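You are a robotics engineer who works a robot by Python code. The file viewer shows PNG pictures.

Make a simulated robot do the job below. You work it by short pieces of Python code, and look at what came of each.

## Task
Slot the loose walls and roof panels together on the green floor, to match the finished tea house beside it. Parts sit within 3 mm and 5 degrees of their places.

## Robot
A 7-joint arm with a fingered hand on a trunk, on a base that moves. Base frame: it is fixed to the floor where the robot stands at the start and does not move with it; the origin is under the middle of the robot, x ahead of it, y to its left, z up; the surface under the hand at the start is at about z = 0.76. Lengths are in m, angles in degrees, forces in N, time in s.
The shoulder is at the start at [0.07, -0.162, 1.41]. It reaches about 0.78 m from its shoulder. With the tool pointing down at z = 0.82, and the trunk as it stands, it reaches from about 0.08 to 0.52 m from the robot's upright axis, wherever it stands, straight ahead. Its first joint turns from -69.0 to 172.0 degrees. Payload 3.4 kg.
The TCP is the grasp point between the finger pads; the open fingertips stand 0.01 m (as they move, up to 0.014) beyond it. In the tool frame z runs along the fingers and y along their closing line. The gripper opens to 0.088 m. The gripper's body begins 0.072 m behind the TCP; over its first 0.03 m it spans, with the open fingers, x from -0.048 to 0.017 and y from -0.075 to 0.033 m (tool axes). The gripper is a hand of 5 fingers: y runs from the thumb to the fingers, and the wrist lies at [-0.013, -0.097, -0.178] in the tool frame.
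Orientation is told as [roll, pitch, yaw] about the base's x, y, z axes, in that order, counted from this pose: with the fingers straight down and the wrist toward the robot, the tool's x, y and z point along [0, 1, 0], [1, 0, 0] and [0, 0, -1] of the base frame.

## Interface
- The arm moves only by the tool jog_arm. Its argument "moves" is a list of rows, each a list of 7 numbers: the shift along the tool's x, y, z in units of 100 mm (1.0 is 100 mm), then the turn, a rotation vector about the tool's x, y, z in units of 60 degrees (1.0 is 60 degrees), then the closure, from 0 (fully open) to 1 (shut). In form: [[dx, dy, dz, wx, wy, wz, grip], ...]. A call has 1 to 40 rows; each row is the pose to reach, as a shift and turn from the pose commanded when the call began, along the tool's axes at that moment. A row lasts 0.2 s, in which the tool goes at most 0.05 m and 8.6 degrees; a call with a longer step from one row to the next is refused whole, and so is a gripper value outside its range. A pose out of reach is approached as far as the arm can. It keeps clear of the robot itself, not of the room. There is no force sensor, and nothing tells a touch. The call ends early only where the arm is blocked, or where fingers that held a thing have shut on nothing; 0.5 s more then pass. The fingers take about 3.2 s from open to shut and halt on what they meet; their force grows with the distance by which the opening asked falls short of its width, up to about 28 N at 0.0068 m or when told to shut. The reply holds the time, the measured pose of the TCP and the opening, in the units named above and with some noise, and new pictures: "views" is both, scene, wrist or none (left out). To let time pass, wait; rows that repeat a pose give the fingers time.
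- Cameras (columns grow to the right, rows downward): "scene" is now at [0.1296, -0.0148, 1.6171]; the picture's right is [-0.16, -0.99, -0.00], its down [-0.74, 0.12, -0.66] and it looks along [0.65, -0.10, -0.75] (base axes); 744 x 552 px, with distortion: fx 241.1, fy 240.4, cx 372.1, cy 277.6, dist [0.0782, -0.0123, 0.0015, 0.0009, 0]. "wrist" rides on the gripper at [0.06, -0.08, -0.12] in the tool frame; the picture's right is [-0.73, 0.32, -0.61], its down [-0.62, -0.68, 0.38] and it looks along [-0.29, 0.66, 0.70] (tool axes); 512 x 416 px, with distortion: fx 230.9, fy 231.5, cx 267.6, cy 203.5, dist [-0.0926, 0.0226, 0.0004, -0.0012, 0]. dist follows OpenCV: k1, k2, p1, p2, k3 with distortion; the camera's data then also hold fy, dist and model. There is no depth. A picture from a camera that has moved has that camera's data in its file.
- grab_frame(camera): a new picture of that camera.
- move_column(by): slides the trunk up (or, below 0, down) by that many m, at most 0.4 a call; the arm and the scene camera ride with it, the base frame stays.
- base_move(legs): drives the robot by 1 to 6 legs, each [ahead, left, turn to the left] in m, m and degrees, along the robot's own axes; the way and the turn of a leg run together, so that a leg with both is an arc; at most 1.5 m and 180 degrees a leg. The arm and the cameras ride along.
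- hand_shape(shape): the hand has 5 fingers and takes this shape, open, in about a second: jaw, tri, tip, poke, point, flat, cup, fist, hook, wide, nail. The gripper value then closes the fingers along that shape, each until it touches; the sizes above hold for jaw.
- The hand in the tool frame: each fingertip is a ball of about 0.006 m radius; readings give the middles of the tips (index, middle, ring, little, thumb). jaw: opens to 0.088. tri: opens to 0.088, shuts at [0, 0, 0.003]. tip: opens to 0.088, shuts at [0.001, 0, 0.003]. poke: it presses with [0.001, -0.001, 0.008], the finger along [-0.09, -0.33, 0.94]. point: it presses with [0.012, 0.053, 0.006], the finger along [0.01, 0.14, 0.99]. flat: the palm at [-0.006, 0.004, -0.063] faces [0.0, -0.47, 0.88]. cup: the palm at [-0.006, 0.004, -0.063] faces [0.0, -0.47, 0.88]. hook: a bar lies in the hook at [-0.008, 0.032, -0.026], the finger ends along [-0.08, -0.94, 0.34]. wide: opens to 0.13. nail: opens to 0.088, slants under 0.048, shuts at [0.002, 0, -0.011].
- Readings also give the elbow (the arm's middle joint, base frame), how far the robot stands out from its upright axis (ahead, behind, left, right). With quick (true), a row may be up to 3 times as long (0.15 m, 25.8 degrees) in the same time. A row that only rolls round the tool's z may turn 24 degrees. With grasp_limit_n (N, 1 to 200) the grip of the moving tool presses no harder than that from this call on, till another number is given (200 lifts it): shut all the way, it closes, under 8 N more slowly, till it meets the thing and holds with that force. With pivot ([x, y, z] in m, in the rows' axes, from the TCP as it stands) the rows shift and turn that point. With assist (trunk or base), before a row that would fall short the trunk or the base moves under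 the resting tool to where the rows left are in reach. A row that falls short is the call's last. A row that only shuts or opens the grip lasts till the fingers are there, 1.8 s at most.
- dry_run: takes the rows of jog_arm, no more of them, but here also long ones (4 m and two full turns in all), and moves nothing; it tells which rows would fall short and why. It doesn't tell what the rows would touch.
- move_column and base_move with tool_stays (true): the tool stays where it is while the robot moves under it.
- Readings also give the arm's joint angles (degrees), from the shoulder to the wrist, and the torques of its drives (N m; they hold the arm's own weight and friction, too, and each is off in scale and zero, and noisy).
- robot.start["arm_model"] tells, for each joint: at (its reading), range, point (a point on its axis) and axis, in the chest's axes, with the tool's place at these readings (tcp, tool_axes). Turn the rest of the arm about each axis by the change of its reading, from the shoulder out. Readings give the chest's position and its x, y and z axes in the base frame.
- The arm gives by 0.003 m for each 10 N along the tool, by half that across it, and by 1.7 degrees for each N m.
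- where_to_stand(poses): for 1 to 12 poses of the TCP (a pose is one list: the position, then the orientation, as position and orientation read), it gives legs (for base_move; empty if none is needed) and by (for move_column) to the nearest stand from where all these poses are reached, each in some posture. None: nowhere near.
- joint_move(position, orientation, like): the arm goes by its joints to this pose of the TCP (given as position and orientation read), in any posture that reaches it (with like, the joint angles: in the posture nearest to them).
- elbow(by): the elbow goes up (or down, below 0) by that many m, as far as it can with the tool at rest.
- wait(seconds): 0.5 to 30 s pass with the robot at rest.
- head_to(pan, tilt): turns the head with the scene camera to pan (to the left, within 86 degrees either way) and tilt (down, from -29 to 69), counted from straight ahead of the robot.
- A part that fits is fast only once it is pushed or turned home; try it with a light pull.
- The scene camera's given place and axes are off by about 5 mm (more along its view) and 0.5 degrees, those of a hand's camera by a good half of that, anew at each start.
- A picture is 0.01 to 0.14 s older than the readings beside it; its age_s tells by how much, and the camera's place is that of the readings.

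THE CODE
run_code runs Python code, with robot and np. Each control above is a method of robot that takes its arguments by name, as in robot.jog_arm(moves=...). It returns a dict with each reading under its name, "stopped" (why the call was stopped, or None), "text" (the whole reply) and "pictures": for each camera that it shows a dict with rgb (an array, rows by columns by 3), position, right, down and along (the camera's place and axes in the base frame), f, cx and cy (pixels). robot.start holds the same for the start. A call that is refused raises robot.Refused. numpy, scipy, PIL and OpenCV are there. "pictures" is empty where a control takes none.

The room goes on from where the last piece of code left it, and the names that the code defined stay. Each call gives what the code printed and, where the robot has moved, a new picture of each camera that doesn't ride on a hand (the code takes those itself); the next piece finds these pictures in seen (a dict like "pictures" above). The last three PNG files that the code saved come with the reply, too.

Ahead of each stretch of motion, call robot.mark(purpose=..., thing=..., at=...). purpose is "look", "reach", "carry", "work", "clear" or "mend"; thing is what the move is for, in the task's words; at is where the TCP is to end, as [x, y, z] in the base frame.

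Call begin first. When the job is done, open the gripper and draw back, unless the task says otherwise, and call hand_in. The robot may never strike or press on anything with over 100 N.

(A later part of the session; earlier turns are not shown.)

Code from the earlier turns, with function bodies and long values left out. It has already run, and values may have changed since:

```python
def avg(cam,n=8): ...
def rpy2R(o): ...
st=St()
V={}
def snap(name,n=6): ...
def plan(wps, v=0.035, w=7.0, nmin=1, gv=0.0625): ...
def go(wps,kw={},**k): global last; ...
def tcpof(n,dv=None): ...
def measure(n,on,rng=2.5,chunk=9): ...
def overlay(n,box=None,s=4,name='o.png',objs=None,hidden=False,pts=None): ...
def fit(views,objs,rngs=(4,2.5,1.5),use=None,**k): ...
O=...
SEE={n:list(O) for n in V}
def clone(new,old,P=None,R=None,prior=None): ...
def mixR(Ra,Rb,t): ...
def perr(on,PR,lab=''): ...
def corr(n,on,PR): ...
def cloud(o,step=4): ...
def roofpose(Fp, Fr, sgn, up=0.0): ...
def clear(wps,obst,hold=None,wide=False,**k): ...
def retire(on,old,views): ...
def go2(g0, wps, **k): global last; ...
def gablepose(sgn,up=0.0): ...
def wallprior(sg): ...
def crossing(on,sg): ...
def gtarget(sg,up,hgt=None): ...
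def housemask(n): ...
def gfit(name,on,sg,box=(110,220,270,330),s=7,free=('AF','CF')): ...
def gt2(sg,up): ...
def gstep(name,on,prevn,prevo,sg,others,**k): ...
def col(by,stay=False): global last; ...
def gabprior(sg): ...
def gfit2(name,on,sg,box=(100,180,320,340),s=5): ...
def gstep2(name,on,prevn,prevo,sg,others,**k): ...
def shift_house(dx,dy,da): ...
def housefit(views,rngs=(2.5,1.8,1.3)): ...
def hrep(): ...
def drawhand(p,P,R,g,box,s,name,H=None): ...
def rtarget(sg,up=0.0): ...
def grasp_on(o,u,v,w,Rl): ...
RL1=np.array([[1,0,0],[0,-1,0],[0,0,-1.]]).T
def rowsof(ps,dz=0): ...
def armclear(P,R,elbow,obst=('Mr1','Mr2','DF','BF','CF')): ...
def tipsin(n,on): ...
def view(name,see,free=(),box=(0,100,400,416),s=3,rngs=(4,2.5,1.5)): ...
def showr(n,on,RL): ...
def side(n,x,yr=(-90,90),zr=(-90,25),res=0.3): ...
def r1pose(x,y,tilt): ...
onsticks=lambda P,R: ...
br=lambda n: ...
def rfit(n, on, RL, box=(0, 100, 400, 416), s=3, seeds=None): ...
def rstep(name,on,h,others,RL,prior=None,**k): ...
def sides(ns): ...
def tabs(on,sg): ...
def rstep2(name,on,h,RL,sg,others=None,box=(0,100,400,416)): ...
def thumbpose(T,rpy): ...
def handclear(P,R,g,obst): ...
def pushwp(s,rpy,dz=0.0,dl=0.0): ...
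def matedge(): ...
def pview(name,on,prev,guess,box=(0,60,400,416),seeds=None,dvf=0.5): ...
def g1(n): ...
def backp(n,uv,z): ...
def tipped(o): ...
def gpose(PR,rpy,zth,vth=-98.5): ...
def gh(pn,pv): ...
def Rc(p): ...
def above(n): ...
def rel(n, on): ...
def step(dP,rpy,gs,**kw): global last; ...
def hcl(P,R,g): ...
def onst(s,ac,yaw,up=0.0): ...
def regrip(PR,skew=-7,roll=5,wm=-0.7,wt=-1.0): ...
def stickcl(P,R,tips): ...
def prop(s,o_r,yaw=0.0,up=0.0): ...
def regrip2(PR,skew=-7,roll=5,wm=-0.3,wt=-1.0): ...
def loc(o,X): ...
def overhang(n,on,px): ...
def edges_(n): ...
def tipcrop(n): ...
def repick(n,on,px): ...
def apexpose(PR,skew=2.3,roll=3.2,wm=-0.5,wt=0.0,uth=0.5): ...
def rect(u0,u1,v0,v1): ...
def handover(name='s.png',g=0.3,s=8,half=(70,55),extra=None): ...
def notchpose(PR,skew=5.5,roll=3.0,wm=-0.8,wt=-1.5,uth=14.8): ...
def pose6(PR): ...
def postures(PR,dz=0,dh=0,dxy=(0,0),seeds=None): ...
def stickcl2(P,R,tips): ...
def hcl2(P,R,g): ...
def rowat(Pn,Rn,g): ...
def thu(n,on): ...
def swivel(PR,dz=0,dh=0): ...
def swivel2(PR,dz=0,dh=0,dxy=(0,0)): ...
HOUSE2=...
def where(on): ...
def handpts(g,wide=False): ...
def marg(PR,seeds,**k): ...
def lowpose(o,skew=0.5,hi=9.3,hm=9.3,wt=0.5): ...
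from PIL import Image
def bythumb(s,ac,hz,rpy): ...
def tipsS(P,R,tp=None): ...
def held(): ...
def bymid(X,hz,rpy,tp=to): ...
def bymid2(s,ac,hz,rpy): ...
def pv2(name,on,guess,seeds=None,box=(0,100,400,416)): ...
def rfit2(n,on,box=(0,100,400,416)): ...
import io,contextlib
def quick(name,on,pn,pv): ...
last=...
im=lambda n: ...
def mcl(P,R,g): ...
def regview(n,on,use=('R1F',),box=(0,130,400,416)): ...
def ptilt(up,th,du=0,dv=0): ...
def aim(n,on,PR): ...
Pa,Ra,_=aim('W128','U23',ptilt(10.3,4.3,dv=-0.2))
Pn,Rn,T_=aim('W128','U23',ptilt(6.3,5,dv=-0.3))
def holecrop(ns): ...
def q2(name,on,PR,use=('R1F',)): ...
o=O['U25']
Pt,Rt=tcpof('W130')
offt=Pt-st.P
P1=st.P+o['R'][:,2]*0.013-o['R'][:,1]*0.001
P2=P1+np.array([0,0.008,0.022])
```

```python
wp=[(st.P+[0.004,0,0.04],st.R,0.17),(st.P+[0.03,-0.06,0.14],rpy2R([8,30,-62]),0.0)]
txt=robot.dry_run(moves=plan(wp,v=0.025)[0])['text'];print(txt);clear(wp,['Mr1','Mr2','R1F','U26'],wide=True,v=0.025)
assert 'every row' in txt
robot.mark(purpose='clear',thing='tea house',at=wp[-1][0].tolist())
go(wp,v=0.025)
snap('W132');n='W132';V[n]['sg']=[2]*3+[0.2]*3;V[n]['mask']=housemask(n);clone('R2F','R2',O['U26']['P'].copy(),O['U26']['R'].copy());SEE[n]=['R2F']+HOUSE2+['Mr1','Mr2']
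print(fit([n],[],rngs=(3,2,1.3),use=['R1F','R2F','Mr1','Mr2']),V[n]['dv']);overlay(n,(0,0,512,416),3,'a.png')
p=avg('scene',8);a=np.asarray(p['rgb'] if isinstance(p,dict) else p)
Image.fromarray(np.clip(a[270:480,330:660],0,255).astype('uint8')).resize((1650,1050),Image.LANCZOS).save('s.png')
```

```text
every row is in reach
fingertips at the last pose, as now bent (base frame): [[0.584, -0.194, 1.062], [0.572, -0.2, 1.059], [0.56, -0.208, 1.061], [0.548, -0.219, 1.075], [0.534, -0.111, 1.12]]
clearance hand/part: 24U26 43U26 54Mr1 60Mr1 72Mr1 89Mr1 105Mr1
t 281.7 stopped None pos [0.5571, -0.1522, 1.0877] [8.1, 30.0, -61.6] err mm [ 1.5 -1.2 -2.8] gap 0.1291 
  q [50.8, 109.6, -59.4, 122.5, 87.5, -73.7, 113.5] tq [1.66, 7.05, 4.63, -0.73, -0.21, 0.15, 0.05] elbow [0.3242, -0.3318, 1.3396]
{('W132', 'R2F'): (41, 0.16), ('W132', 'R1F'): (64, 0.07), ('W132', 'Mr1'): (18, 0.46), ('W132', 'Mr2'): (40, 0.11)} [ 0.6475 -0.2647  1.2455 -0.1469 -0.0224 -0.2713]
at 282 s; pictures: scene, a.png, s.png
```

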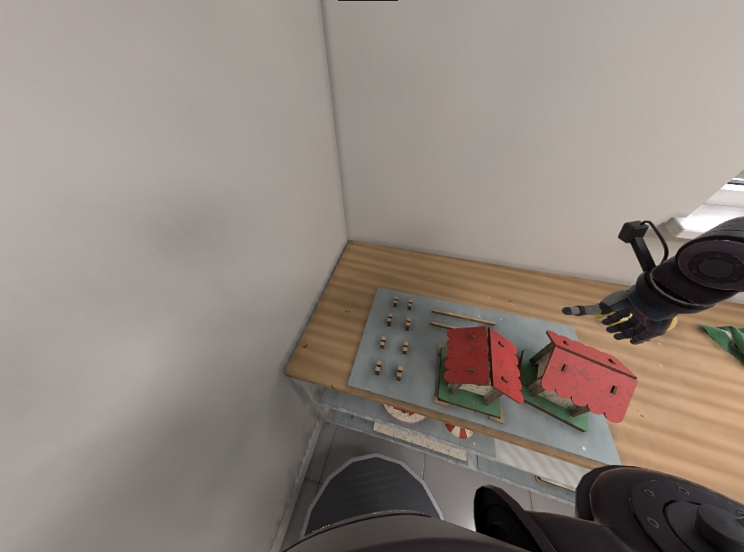

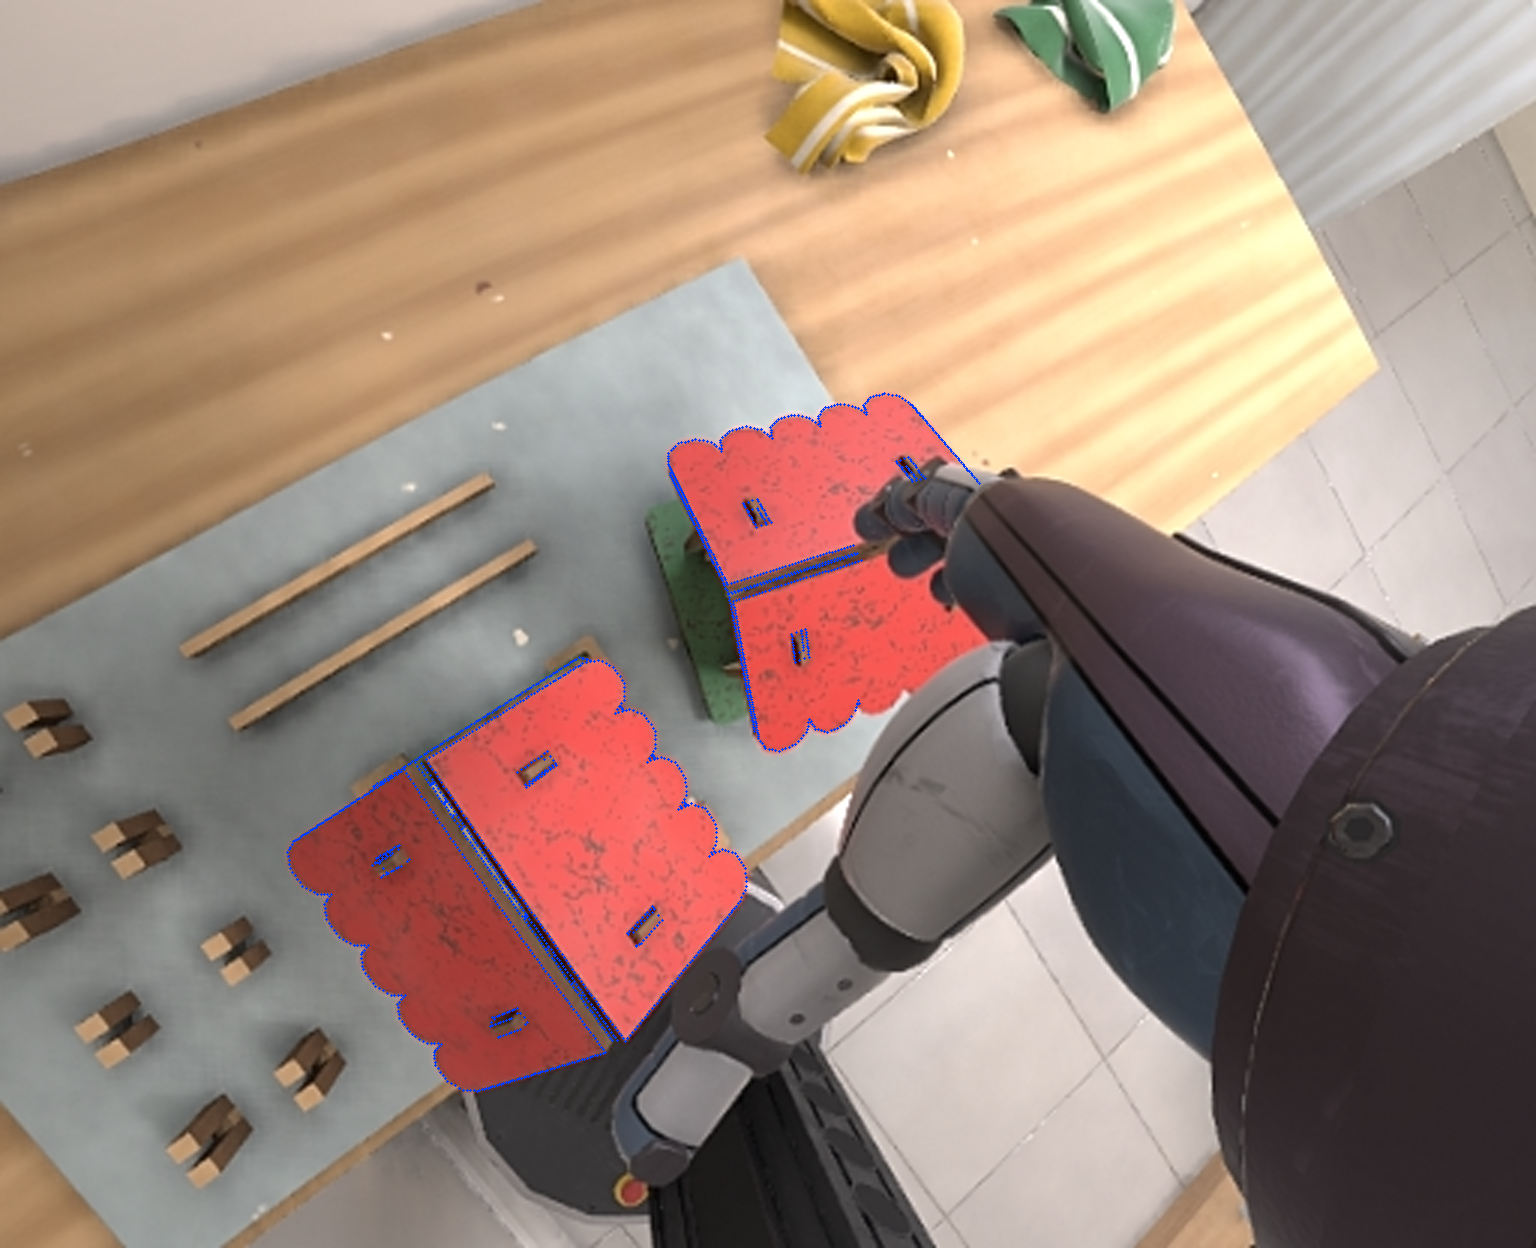

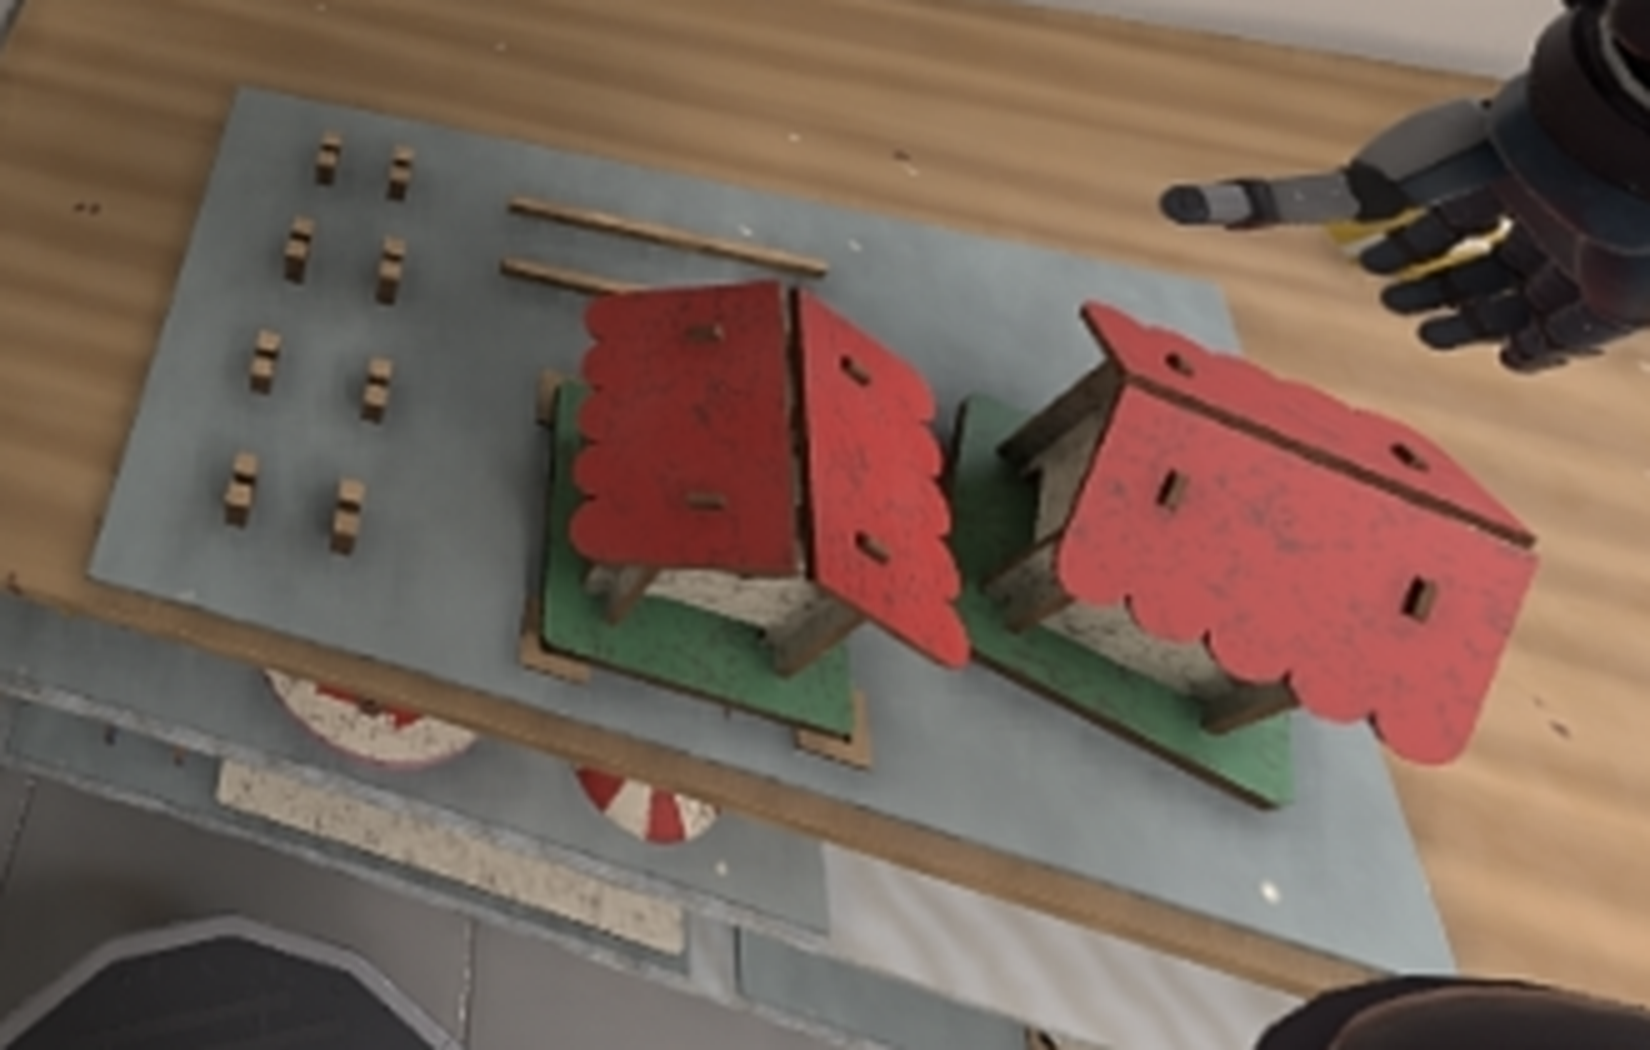

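```python
hrep()
vs=['W130','W131','W132']
for a_,b_ in(('Ma_','Mr1'),('Mb_','Mr2'),('Ra_','R1F'),('Rb_','R2F')): clone(a_,'R2',O[b_]['P'].copy(),O[b_]['R'].copy())
for n in vs: SEE[n]=['Ma_','Mb_','Ra_','Rb_']
print(fit(vs,['Ma_','Mb_','Ra_','Rb_'],rngs=(2.5,1.8,1.3)))
for a_,b_ in(('Ma_','Mb_'),('Ra_','Rb_')):
    A_,B_=O[a_],O[b_];print(a_,'ridge z',(A_['P'][2]*1000).round(1),(B_['P'][2]*1000).round(1),'gap',np.linalg.norm(A_['P']-B_['P']).round(4),'slopes',np.degrees(np.arccos([A_['R'][2,2],B_['R'][2,2]])).round(2),loc(A_,B_['P']))
perr('Ra_',rtarget(-1));perr('Rb_',rtarget(1));perr('Ma_',(O['Mr1']['P'],O['Mr1']['R']));perr('Mb_',(O['Mr2']['P'],O['Mr2']['R']))
```

```text
AF off target mm (u,v,w) [ 0.2  -0.04 -0.34] deg [ 0.17 -0.34 -0.  ]
 CF off target mm (u,v,w) [-0.26 -0.1  -0.02] deg [ 0.04 -0.47  0.01]
 DF off target mm (u,v,w) [ 0.11  0.43 -0.16] deg [-0.04 -0.05 -0.03]
 BF off target mm (u,v,w) [-0.28  0.43 -0.48] deg [ 0.23 -0.47 -0.02]
{('W130', 'Ma_'): (82, 0.06), ('W130', 'Mb_'): (44, 0.06), ('W130', 'Ra_'): (88, 0.07), ('W130', 'Rb_'): (76, 0.07), ('W131', 'Ma_'): (87, 0.11), ('W131', 'Mb_'): (66, 0.1), ('W131', 'Ra_'): (73, 0.05), ('W131', 'Rb_'): (56, 0.1), ('W132', 'Ma_'): (18, 0.09), ('W132', 'Mb_'): (39, 0.08), ('W132', 'Ra_'): (68, 0.07), ('W132', 'Rb_'): (46, 0.11)}
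Ma_ ridge z 939.2 939.2 gap 0.0046 slopes [34.94 35.09] [ 0.   3.7 -2.7]
Ra_ ridge z 939.1 939.3 gap 0.0053 slopes [35.   34.99] [ 1.   4.4 -2.9]
 Ra_ off target mm (u,v,w) [-0.06 -1.12  0.62] deg [-0.    0.02  0.14]
 Rb_ off target mm (u,v,w) [-0.92  0.19 -0.15] deg [-0.01  0.14  0.07]
 Ma_ off target mm (u,v,w) [-1.83 -1.    0.64] deg [-0.06 -0.13 -0.05]
 Mb_ off target mm (u,v,w) [ 1.79  0.58 -0.54] deg [ 0.09  0.03 -0.04]
at 282 s; pictures: none, as the robot has not moved
```

Request:
hand_in()

```text
Handed in.
```

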